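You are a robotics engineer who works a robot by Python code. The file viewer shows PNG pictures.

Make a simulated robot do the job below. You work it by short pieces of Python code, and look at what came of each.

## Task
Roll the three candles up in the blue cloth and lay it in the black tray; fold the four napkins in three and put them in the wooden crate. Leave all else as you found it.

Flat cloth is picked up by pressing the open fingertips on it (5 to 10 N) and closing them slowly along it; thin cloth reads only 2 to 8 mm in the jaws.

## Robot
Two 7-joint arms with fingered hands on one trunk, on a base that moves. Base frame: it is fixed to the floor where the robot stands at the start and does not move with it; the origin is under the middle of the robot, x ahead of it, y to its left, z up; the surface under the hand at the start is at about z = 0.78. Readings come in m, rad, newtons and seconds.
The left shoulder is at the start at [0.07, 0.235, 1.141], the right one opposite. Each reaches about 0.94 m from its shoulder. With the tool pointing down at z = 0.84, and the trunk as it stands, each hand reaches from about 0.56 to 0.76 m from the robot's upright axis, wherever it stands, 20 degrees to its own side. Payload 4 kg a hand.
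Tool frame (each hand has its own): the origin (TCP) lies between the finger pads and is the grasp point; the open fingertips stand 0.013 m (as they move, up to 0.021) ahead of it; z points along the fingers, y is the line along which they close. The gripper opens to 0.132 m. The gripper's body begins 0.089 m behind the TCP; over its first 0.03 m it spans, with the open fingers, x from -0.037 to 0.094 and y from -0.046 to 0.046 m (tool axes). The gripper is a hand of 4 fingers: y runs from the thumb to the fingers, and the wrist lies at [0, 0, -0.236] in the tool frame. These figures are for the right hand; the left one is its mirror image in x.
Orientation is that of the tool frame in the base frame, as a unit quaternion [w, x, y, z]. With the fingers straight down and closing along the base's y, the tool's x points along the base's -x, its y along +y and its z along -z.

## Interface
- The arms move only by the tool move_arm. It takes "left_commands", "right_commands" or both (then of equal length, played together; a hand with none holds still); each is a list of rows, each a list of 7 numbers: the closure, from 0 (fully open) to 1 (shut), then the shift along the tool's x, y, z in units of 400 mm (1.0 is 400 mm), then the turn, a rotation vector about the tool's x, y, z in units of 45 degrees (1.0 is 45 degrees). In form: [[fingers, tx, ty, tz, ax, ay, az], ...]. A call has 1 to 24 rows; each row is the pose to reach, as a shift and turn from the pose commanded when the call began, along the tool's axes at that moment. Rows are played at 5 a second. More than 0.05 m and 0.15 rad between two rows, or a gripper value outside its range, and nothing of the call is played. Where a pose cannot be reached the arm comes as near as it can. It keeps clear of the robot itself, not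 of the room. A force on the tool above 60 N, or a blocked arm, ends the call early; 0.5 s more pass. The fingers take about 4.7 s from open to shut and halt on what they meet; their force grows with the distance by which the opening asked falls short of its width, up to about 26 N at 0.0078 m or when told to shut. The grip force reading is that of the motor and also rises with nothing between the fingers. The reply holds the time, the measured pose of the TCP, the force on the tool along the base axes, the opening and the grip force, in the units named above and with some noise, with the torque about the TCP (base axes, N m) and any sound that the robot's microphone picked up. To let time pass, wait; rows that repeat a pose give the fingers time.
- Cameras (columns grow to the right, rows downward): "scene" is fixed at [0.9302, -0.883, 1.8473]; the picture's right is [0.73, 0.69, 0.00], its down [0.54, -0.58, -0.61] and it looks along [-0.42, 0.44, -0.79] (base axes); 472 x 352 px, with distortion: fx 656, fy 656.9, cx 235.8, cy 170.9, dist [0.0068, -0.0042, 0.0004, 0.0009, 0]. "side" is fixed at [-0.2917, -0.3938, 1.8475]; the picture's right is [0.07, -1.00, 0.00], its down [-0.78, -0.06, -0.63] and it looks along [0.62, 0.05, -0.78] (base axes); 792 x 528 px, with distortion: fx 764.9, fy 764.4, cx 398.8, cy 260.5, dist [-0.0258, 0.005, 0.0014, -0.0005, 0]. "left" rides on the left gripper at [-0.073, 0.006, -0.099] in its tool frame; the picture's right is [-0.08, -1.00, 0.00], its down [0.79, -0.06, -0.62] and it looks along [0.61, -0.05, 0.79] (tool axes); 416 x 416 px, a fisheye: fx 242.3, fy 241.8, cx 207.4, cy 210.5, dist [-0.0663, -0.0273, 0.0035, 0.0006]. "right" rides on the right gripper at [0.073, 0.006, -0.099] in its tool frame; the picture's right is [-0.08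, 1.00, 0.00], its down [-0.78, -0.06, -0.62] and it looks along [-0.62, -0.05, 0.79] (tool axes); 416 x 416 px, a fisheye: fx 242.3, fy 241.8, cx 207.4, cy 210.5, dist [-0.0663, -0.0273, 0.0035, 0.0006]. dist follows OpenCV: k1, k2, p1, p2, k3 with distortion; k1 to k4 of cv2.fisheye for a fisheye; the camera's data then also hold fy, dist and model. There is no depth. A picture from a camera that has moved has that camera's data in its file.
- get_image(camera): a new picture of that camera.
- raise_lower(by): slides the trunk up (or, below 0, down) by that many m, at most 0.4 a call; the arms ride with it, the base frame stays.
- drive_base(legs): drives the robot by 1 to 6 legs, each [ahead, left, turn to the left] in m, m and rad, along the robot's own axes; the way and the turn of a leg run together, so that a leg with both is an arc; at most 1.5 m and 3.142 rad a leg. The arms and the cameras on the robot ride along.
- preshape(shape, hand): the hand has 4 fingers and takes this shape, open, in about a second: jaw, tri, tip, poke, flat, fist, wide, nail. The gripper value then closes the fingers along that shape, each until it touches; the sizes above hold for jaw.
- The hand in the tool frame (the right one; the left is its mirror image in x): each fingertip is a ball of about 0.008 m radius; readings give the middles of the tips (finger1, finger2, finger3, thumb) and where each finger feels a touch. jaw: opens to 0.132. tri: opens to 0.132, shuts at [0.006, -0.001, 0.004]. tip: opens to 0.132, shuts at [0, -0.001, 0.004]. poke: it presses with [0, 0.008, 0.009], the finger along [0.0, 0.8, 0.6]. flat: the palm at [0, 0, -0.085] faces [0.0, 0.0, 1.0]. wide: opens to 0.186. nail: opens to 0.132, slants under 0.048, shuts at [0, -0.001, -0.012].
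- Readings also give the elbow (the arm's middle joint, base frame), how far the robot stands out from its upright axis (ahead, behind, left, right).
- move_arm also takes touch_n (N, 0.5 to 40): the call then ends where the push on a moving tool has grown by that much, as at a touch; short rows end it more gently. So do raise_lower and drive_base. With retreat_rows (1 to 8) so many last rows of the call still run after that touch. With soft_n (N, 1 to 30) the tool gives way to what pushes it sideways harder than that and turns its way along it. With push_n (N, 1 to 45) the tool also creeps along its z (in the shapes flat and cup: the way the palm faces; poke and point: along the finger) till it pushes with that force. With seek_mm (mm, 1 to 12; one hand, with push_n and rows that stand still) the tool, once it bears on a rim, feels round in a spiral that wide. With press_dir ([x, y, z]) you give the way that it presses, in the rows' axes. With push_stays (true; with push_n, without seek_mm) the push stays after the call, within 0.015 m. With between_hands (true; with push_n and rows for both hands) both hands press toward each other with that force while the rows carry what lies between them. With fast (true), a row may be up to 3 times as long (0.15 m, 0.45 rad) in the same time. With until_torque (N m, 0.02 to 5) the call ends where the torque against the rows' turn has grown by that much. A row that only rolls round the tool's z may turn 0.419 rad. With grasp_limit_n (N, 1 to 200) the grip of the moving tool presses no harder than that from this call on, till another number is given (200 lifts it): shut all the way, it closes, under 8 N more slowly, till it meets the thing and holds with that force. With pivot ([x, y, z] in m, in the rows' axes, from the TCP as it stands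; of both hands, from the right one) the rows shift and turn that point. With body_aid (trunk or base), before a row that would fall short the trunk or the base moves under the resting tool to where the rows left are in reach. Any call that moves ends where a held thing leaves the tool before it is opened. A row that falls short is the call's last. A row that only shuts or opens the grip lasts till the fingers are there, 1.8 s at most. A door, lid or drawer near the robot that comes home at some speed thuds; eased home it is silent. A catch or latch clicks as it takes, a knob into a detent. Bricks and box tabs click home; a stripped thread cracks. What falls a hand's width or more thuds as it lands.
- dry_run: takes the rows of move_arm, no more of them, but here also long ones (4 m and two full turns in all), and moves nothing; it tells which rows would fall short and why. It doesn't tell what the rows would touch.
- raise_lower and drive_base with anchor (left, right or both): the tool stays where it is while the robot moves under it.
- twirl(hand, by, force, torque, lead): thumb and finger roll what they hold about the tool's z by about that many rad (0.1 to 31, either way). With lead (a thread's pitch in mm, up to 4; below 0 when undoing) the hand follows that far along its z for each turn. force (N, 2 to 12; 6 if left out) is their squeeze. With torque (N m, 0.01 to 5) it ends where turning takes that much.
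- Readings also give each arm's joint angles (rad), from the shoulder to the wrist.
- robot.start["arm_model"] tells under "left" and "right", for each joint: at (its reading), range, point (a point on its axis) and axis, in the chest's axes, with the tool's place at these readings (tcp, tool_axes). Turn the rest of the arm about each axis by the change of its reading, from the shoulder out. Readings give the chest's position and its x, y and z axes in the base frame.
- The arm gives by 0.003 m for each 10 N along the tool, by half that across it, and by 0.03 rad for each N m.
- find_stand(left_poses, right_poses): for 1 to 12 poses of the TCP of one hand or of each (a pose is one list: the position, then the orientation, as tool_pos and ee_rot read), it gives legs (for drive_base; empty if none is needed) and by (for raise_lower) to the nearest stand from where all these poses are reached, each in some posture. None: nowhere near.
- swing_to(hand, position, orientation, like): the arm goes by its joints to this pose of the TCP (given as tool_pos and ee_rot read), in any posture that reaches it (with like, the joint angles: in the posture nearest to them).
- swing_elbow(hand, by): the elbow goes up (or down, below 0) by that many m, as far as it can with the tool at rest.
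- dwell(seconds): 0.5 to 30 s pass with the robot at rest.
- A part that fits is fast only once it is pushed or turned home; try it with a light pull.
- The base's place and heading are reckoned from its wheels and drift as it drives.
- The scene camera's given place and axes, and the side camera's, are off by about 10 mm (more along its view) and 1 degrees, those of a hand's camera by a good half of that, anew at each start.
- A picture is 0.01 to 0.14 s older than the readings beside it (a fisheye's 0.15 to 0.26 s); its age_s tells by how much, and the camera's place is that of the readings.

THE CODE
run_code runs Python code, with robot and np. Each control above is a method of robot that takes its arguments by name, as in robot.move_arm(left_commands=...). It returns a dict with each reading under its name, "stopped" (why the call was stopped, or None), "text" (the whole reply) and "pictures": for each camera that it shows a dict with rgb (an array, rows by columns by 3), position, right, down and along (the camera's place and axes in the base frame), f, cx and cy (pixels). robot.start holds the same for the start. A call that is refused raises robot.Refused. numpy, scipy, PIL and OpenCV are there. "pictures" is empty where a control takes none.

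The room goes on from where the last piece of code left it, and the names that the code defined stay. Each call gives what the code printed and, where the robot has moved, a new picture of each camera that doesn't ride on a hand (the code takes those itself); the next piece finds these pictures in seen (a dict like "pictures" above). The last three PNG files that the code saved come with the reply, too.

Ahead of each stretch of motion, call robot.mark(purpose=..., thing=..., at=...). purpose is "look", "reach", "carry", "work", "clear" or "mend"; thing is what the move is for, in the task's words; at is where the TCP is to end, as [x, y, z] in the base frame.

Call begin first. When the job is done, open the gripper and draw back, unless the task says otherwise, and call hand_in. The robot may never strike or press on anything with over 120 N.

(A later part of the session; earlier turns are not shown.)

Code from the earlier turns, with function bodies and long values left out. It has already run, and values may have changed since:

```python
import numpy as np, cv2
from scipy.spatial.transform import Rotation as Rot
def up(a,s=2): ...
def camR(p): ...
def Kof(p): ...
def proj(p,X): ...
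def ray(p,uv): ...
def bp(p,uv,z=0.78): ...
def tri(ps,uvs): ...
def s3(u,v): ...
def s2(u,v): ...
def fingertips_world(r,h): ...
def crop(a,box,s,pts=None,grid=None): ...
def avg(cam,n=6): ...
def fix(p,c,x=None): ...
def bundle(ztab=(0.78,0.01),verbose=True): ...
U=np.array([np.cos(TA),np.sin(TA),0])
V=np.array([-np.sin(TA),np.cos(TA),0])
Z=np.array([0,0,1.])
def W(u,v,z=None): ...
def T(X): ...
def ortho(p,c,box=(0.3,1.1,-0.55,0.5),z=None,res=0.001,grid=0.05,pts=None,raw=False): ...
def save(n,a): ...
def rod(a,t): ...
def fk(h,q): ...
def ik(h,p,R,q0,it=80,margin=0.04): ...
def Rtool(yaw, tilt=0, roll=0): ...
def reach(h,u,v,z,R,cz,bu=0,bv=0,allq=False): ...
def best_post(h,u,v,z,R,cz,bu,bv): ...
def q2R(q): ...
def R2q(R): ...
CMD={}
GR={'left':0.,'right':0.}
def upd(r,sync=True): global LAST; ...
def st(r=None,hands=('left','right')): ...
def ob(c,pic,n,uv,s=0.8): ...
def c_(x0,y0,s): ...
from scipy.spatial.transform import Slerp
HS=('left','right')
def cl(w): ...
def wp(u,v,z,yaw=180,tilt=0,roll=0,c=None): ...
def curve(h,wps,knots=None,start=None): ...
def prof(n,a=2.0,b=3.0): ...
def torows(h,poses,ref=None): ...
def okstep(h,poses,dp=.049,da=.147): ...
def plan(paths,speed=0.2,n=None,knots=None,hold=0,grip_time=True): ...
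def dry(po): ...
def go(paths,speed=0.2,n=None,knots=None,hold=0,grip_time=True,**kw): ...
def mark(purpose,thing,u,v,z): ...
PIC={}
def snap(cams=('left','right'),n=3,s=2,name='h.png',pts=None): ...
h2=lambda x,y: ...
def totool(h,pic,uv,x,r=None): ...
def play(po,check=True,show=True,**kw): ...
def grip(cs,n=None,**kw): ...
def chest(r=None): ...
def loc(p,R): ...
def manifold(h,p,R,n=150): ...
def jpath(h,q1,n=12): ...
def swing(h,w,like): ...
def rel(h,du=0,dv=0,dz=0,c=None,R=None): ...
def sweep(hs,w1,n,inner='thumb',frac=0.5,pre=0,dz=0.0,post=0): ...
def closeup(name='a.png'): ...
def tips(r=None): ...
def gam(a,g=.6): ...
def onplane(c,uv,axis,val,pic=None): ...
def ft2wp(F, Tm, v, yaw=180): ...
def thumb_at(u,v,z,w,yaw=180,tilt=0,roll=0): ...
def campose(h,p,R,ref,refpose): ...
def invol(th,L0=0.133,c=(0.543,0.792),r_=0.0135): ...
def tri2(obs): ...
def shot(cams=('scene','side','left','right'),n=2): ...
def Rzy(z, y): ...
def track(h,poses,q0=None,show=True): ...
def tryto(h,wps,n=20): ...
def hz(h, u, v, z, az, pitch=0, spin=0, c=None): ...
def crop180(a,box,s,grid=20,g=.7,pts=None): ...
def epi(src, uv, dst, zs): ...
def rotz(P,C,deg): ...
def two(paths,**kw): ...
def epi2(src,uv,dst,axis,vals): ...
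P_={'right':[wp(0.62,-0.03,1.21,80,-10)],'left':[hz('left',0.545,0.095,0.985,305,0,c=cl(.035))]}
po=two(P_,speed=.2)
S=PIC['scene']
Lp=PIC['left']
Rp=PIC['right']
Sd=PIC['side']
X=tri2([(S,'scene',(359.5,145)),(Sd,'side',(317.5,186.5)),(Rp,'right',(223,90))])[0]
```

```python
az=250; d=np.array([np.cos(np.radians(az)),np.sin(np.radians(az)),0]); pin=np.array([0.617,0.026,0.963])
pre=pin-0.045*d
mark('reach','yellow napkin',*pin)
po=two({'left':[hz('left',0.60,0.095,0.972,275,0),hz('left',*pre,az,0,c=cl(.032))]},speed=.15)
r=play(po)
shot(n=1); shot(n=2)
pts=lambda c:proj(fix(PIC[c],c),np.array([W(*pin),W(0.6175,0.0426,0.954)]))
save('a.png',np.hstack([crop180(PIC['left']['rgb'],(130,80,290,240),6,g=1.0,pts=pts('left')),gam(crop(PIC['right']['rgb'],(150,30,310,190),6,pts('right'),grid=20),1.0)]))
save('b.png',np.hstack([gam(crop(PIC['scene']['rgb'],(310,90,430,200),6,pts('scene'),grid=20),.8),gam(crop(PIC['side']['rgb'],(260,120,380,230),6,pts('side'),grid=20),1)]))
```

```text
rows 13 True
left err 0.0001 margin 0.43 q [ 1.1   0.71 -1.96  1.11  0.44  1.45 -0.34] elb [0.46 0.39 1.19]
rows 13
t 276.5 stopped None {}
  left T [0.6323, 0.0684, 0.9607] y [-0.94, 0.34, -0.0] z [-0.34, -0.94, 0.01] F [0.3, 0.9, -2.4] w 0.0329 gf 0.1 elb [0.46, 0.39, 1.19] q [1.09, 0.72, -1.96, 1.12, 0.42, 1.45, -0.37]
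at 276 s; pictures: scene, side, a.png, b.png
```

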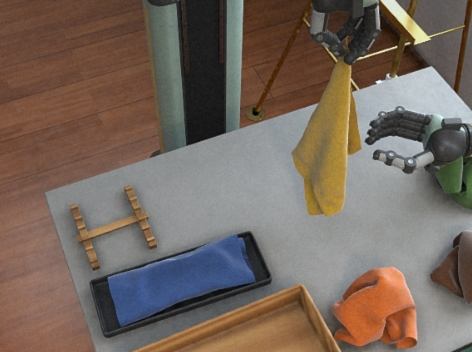

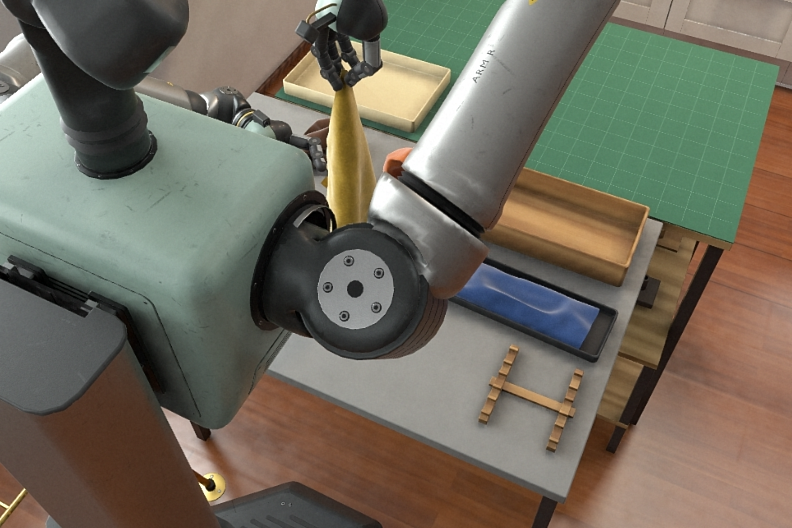

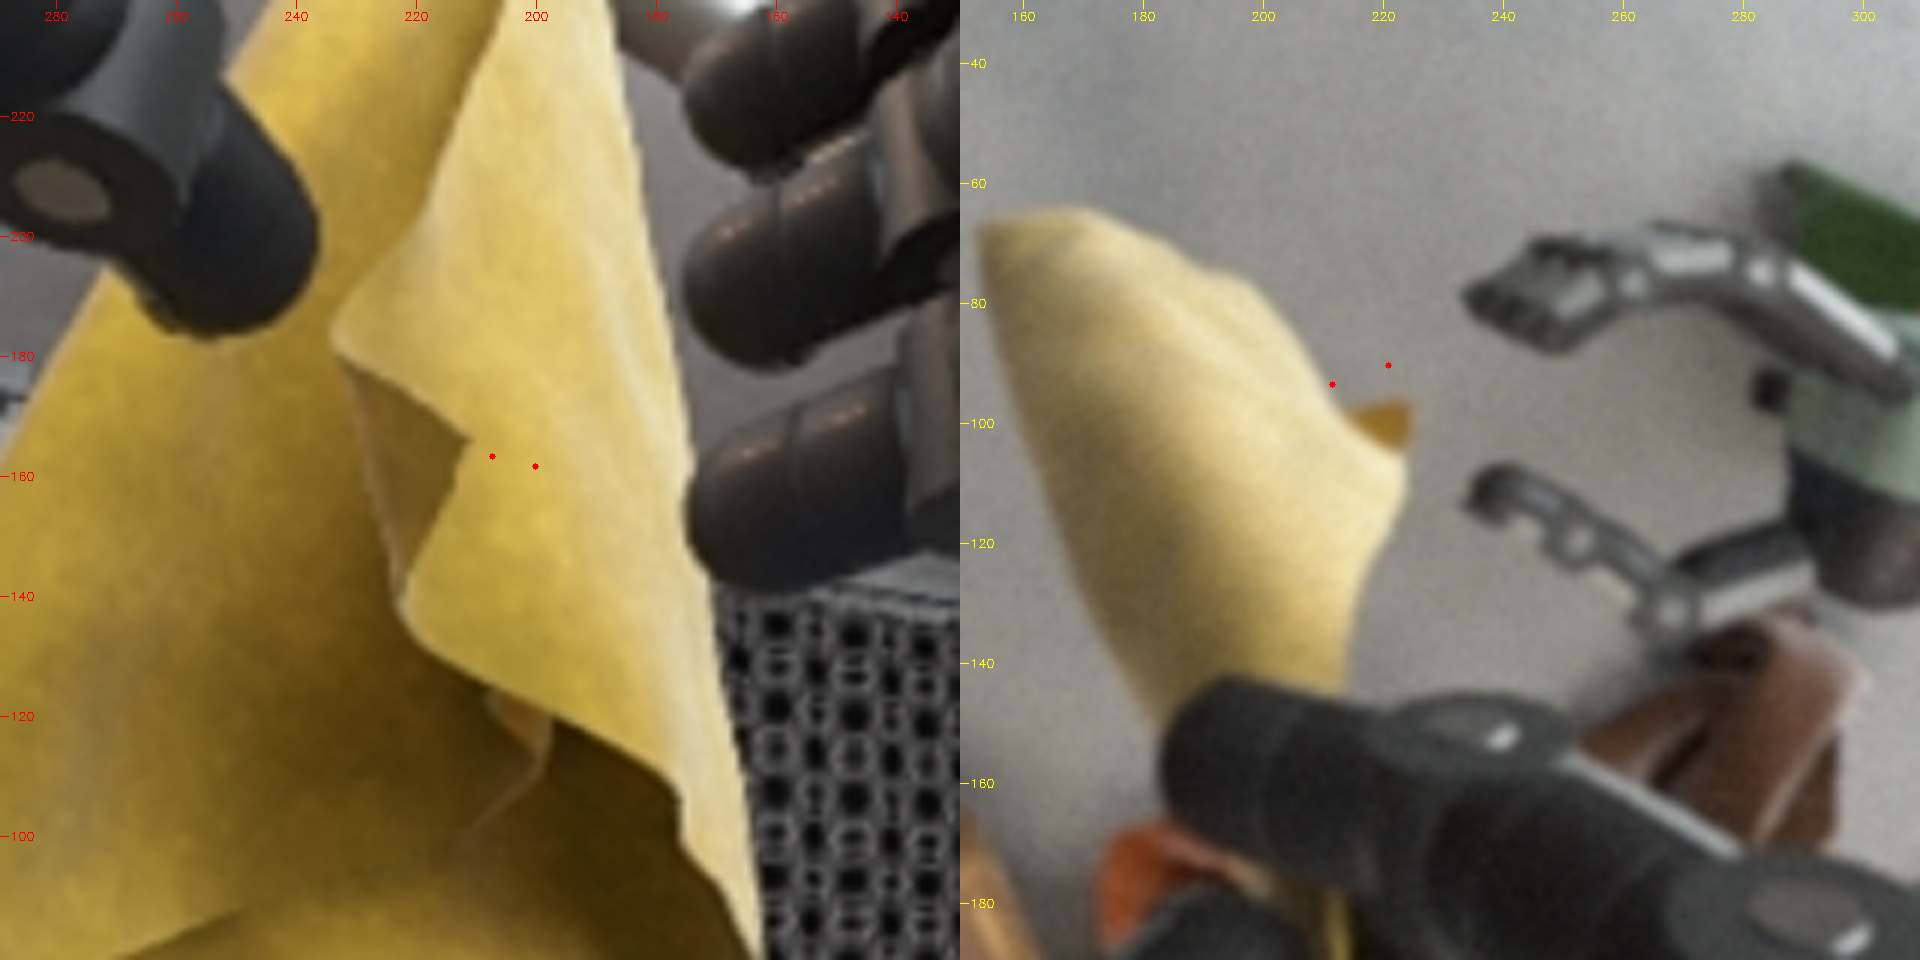

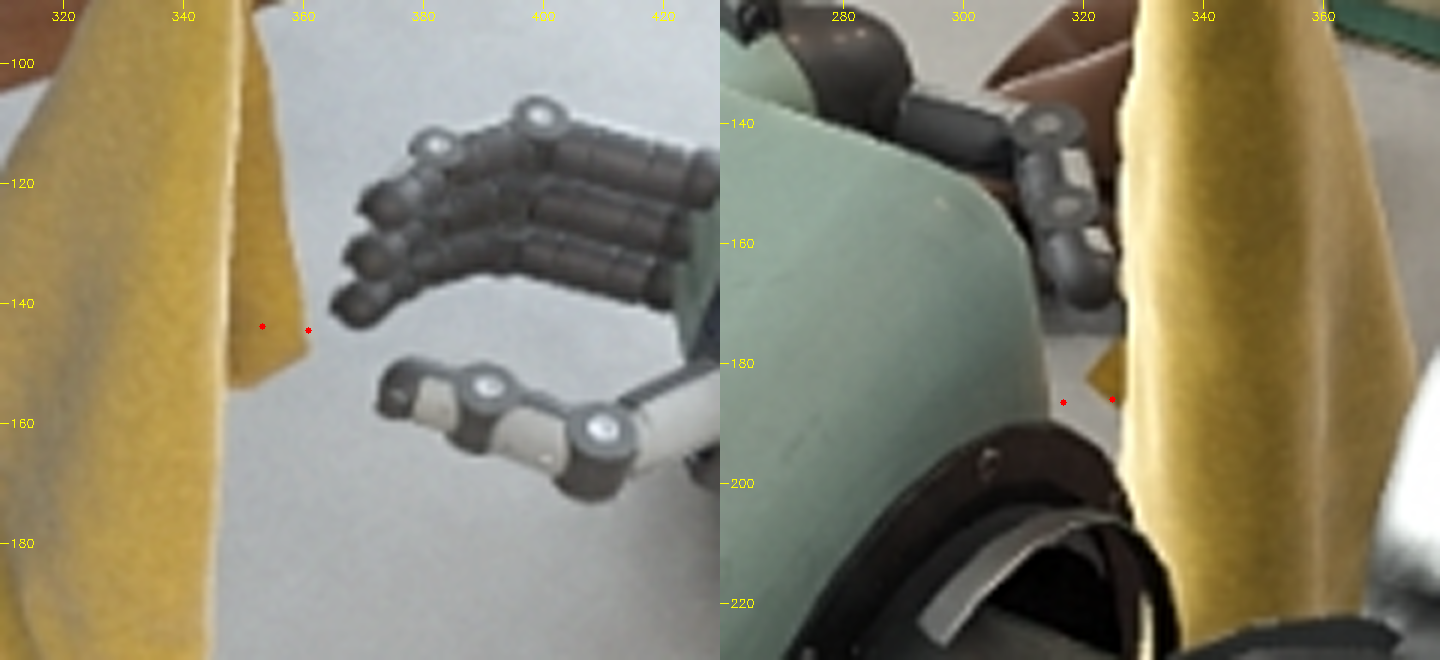

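```python
S=PIC['scene']; Lp=PIC['left']; Rp=PIC['right']; Sd=PIC['side']
print('D',tri2([(S,'scene',(361,148)),(Sd,'side',(320.5,183)),(Rp,'right',(224.5,96)),(Lp,'left',(211,166))]))
print('crease top',tri2([(Rp,'right',(223.5,108)),(Lp,'left',(234,184))]))
print('crease low',tri2([(S,'scene',(350,154)),(Lp,'left',(222,138))]))
print('body low',tri2([(Rp,'right',(197,77)),(Lp,'left',(177,110))]))
```

```text
D (array([0.6257, 0.0415, 0.9555]), [0.0033, 0.0012, 0.0042, 0.0012])
crease top (array([0.6415, 0.0368, 0.9677]), [0.0018, 0.0018])
crease low (array([0.6231, 0.0191, 0.9448]), [0.0003, 0.0003])
body low (array([0.5881, 0.0162, 0.9302]), [0.0008, 0.0008])
at 276 s; pictures: none, as the robot has not moved
```

```python
f,L,dc=curve('left',[hz('left',0.628,0.026,0.964,250,0,c=cl(.030))])
po={'left':[f(t) for t in prof(5)]}
p,R,c=po['left'][-1]
po['left']+=[(p,R,cl(w)) for w in (.024,.018,.012,.006,0,0)]
r=play(po,grasp_limit_n=7)
shot(n=2)
save('a.png',np.hstack([crop180(PIC['left']['rgb'],(130,100,290,260),6,g=1.0),gam(crop(PIC['right']['rgb'],(150,30,310,190),6,grid=20),1.0)]))
save('b.png',np.hstack([gam(crop(PIC['scene']['rgb'],(310,90,430,200),6,grid=20),.8),gam(crop(PIC['side']['rgb'],(260,120,380,230),6,grid=20),1)]))
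```

```text
rows 11
t 281.1 stopped None {}
  left T [0.6281, 0.0268, 0.9622] y [-0.94, 0.34, 0.0] z [-0.34, -0.94, 0.0] F [0.5, 0.9, -2.4] w 0.0065 gf 6.6 elb [0.47, 0.38, 1.19] q [1.12, 0.67, -1.99, 1.18, 0.42, 1.35, -0.38]
at 281 s; pictures: scene, side, a.png, b.png
```

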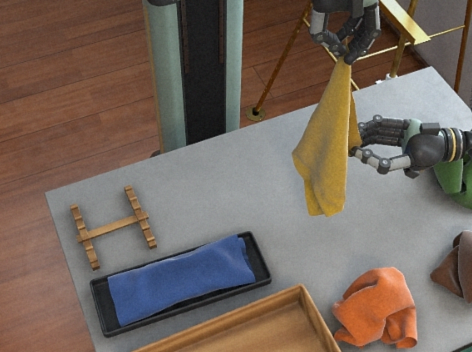

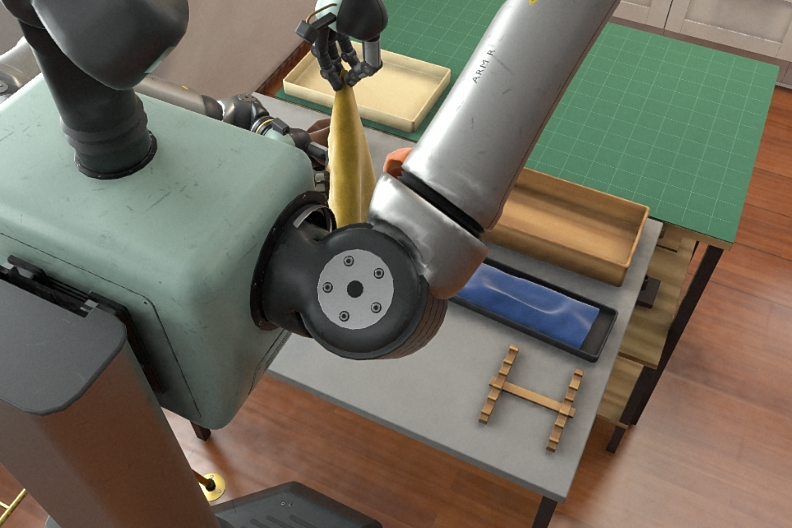

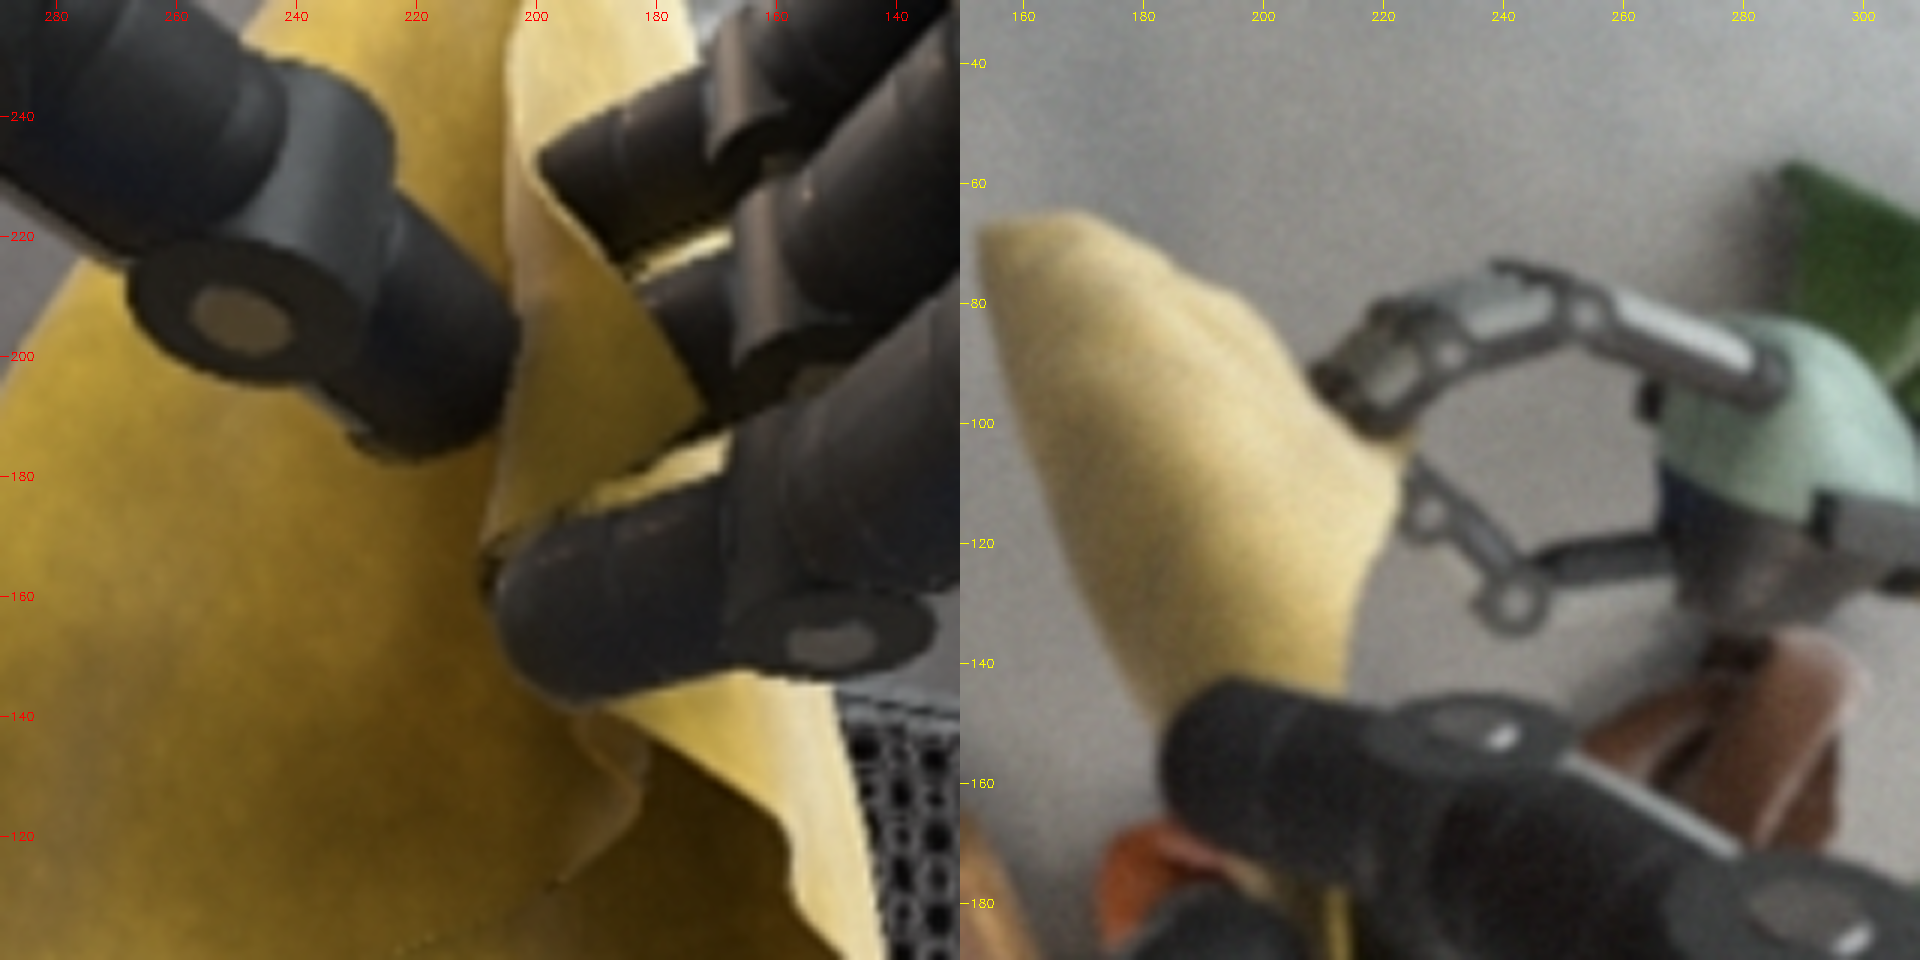

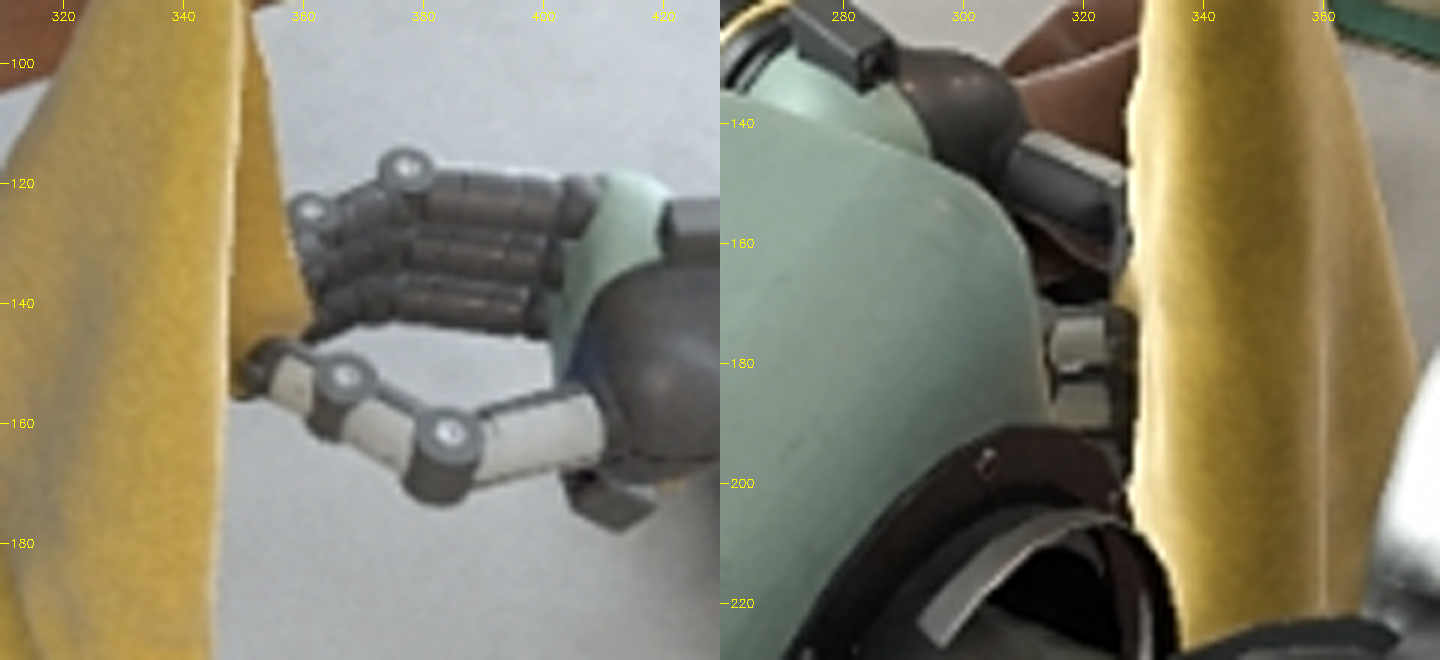

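```python
def tipc(h): p,R=CMD[h]; return T(p+R[:,2]*.005)
def at_tip(P,R,c=None): return (W(*P)-R[:,2]*.005,R,c)
def spread(mid1,dist1,RL,RR,n=None,az=90,slack=.006):
    a,b=tipc('right'),tipc('left'); m0=(a+b)/2; d0=b-a; L0=np.linalg.norm(d0); d0/=L0
    d1=np.array([np.cos(np.radians(az)),np.sin(np.radians(az)),0]); om=np.arccos(np.clip(d0@d1,-1,1))
    sl={h:Slerp([0,1],Rot.from_matrix([CMD[h][1],R])) for h,R in (('left',RL),('right',RR))}
    n=n or 12
    while True:
        po={'left':[],'right':[]}
        for t in prof(n):
            t=min(t,1); d=(np.sin((1-t)*om)*d0+np.sin(t*om)*d1)/np.sin(om); m=m0+(np.array(mid1)-m0)*t; L=L0+(dist1-L0)*t-slack*np.sin(np.pi*t)
            for h,s in (('left',1),('right',-1)): po[h].append(at_tip(m+s*d*L/2,sl[h](t).as_matrix(),GR[h]))
        if all(okstep(h,po[h]) for h in po): return po
        n+=1
mark('work','yellow napkin',0.62,0.13,1.11)
po=spread((0.62,0.01,1.11),0.243,Rtool(180,0,20),Rtool(35,0,0)); print(len(po['left']),dry(po))
for h in po: track(h,po[h])
r=play(po)
shot(n=1); shot(n=2); snap(n=1)
save('b.png',np.hstack([gam(crop(PIC['scene']['rgb'],(240,20,440,240),4,grid=20),.8),gam(crop(PIC['side']['rgb'],(230,60,430,280),4,grid=20),1)]))
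```

```text
12 True
left err 0.0003 margin 0.04 q [ 2.44  0.76 -2.49  2.07 -0.72  0.53 -0.28] elb [0.4  0.42 1.51]
right err 0.0003 margin 0.14 q [ 2.05  0.36 -1.86  1.88 -1.33  0.39  2.46] elb [ 0.52 -0.38  1.47]
rows 12
t 284.0 stopped None {}
  left T [0.6198, 0.1334, 1.1124] y [-1.0, 0.0, -0.01] z [0.01, -0.35, -0.94] F [0.4, 0.3, -0.3] w 0.0 gf 7.0 elb [0.41, 0.45, 1.45] q [2.21, 0.92, -2.13, 2.06, -1.01, 0.45, -0.38]
  right T [0.6187, -0.1118, 1.1135] y [0.82, 0.57, 0.0] z [0.0, -0.0, -1.0] F [-0.1, 0.4, 0.1] w 0.0 gf 7.0 elb [0.5, -0.37, 1.5] q [2.14, 0.33, -1.97, 1.91, -1.21, 0.44, 2.51]
at 287 s; pictures: scene, side, h.png, b.png
```

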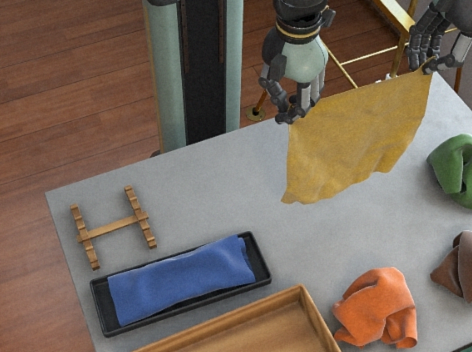

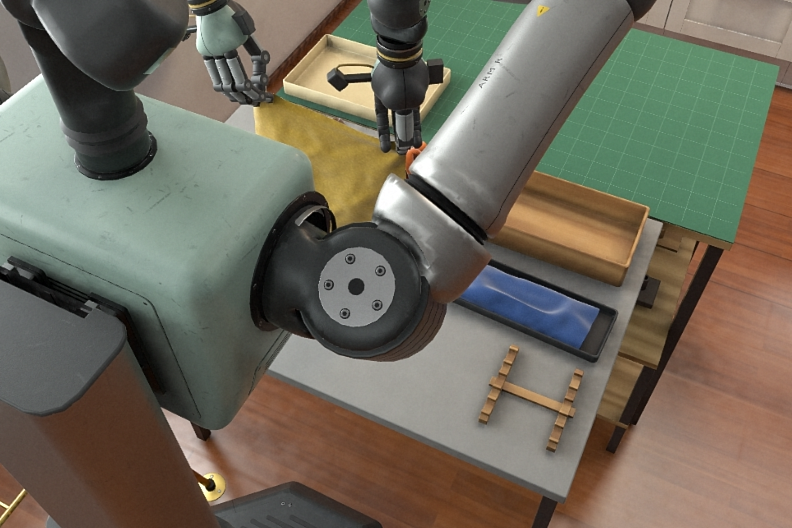

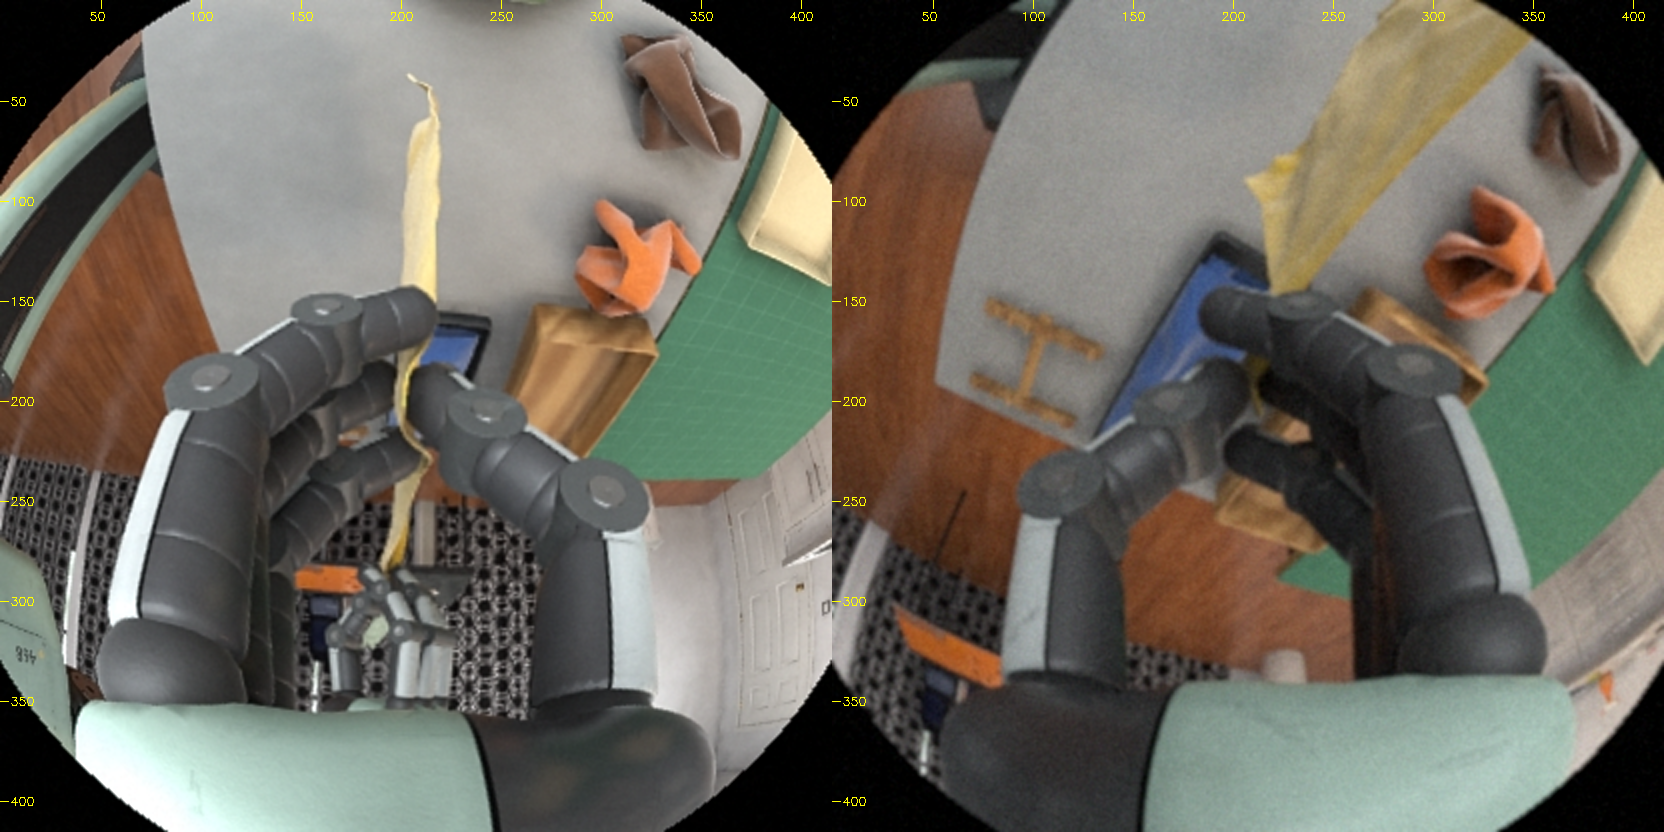

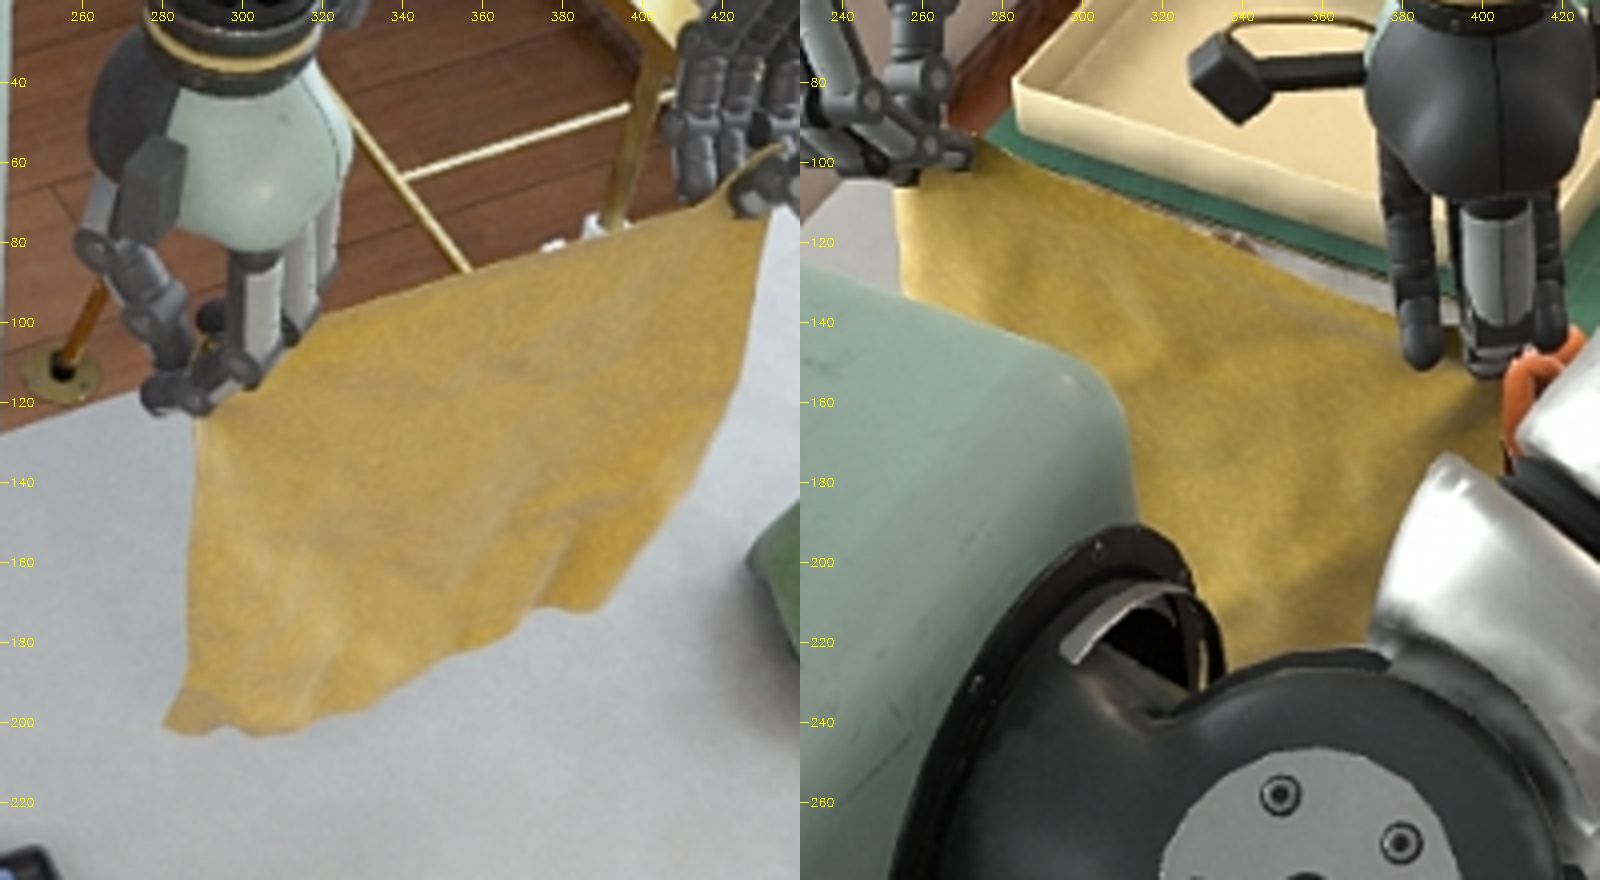

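```python
shot(n=1); shot(n=4)
S=PIC['scene']; Lp=PIC['left']; Rp=PIC['right']; Sd=PIC['side']
def vortho(pic,cam,u,box,res=.0005):
    v0,v1,z0,z1=box; vs=np.arange(v1,v0,-res); zs=np.arange(z1,z0,-res)
    X=u*U+vs[None,:,None]*V+zs[:,None,None]*Z; uv=proj(fix(pic,cam),X).astype(np.float32)
    im=cv2.remap(pic['rgb'],uv[...,0],uv[...,1],cv2.INTER_CUBIC); ov=im.copy()
    for z in np.arange(np.ceil(z0/.02)*.02,z1,.02): y=int(round((z1-z)/res)); cv2.line(ov,(0,y),(im.shape[1],y),(255,255,255),1)
    for v in np.arange(np.ceil(v0/.02)*.02,v1,.02): x=int(round((v1-v)/res)); cv2.line(ov,(x,0),(x,im.shape[0]),(255,255,255),1)
    im=cv2.addWeighted(im,.8,ov,.2,0)
    for z in np.arange(np.ceil(z0/.02)*.02,z1,.02): cv2.putText(im,'%.2f'%z,(0,int(round((z1-z)/res))+4),0,.4,(255,0,0),1)
    for v in np.arange(np.ceil(v0/.04)*.04,v1,.04): cv2.putText(im,'%.2f'%v,(int(round((v1-v)/res))-16,10),0,.4,(255,0,0),1)
    return im
save('a.png',np.hstack([vortho(S,'scene',0.62,(-0.17,0.19,0.79,1.16)),vortho(Sd,'side',0.62,(-0.17,0.19,0.79,1.16))]))
save('b.png',np.hstack([crop(Lp['rgb'],(160,20,260,160),6,grid=20),gam(crop(Rp['rgb'],(190,0,370,140),6,grid=20),.8)]))
```

```text
at 287 s; pictures: a.png, b.png
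```

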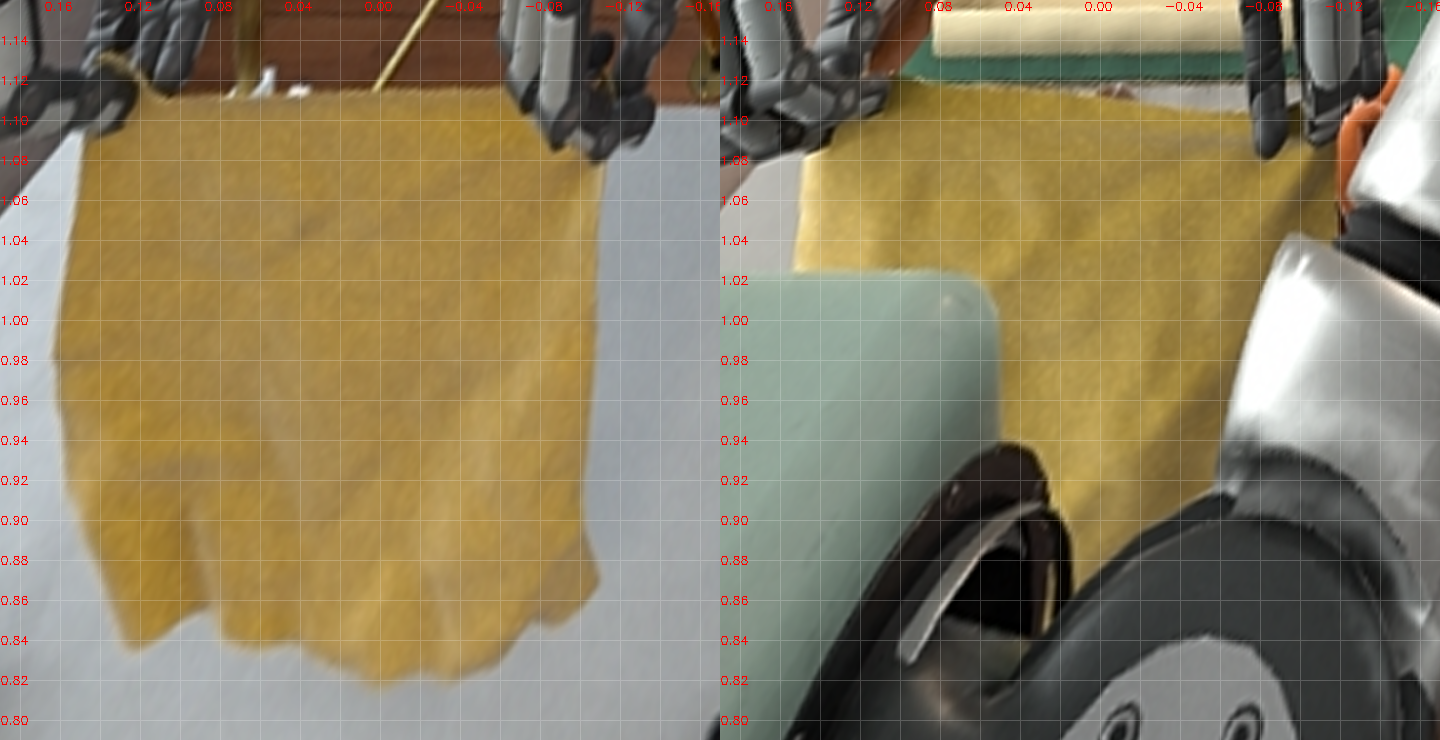

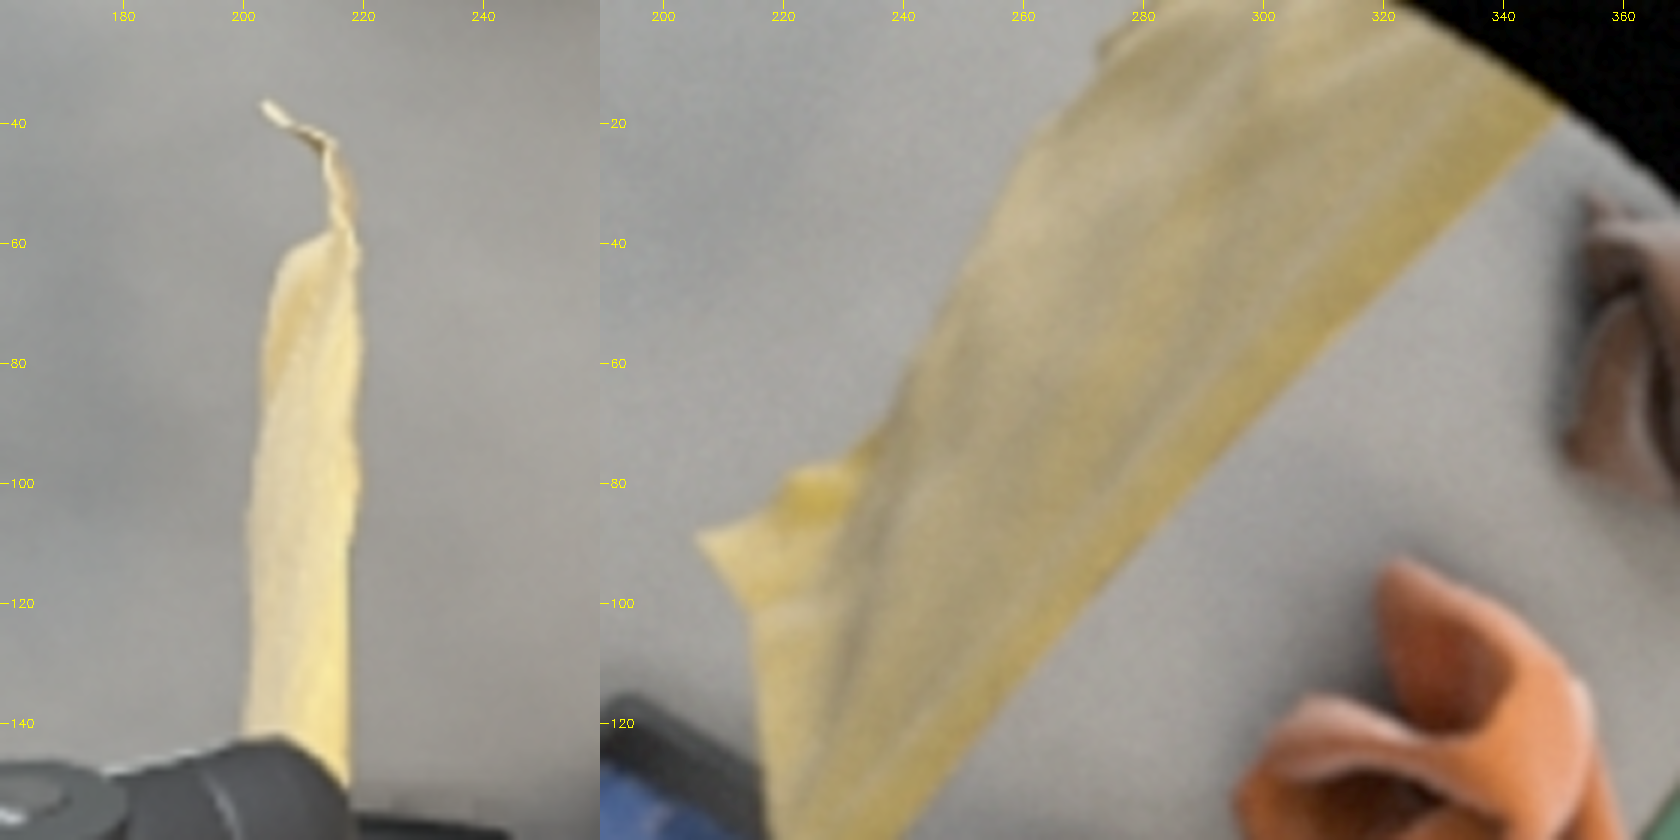

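```python
def Rv(th): return Rot.from_rotvec(-V*np.radians(th)).as_matrix()   # +th: fingers point away from the robot
print(T((Rv(20)@Rtool(180))[:,2]).round(2))
HOLDR={'left':Rtool(180,0,15),'right':Rtool(35,0,0)}
SP={'left':0.1317,'right':-0.1118}
def pair(pts,c=None,dv=0):
    # pts: (u,z,tilt[,c]) of the pinch line
    return {h:[at_tip((p[0],SP[h]+dv,p[1]),Rv(p[2])@HOLDR[h],p[3] if len(p)>3 else c) for p in pts] for h in HS}
def go2(pts,speed=.15,dv=0,run=True,**kw):
    P_=pair(pts,dv=dv); a=(tipc('left')+tipc('right'))/2
    q=np.array([[a[0],a[2]]]+[p[:2] for p in pts]); d=np.maximum(np.linalg.norm(np.diff(q,axis=0),axis=1),.004); kn=np.cumsum(d)/d.sum()
    n=kw.pop('n',None) or int(np.ceil(d.sum()/speed/.2))+2
    po=plan(P_,n=n,knots=kn)
    if not run:
        print(len(po['left']),dry(po)); [track(h,po[h]) for h in po]; return po
    return play(po,**kw)
path=[(0.52,1.10,-12),(0.45,1.075,-20),(0.452,1.045,-20),(0.485,1.015,-20),(0.545,0.96,-20),(0.605,0.903,-15),(0.655,0.856,-5)]
po=go2(path,run=False)
```

```text
[ 0.34 -0.   -0.94]
19 True
left err 0.0001 margin 0.15 q [ 1.68  0.61 -2.3   1.63 -0.73  0.26 -0.53] elb [0.51 0.37 1.34]
right err 0.0003 margin 0.23 q [ 1.66  0.16 -2.24  1.48 -0.94  0.23  2.3 ] elb [ 0.56 -0.31  1.34]
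at 287 s; pictures: scene, side
```

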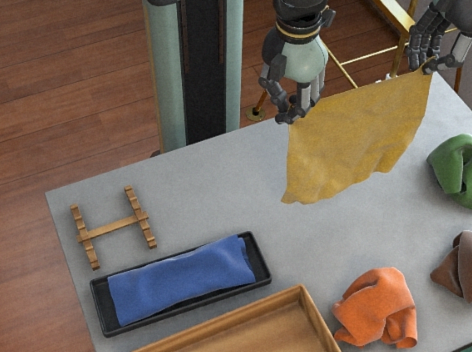

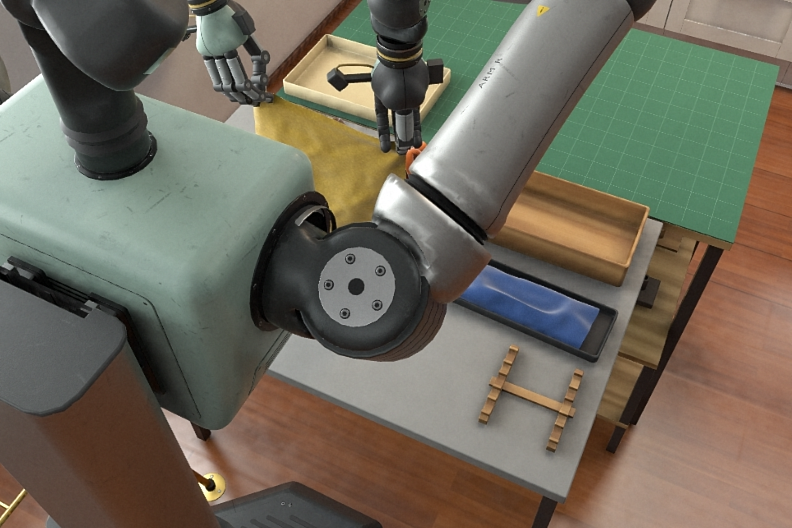

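```python
mark('work','yellow napkin',0.655,0.01,0.86)
r=go2(path,speed=.13)
shot(n=1); shot(n=2); snap(n=1)
save('o.png',np.hstack([ortho(PIC['scene'],'scene',(0.36,0.76,-0.2,0.22),res=.0006,grid=.02),ortho(PIC['left'],'left',(0.36,0.76,-0.2,0.22),res=.0006,grid=.02)]))
```

```text
rows 21
t 291.2 stopped None {}
  left T [0.6552, 0.1328, 0.8585] y [-1.0, 0.01, 0.09] z [-0.09, -0.26, -0.96] F [0.2, 0.4, -0.5] w 0.0 gf 7.3 elb [0.5, 0.38, 1.32] q [1.61, 0.66, -2.17, 1.62, -0.82, 0.22, -0.59]
  right T [0.6553, -0.1132, 0.8597] y [0.81, 0.58, -0.07] z [-0.08, -0.0, -1.0] F [-0.4, 0.1, 0.5] w 0.0 gf 6.7 elb [0.56, -0.32, 1.33] q [1.64, 0.18, -2.2, 1.49, -0.98, 0.19, 2.28]
at 291 s; pictures: scene, side, h.png, o.png
```

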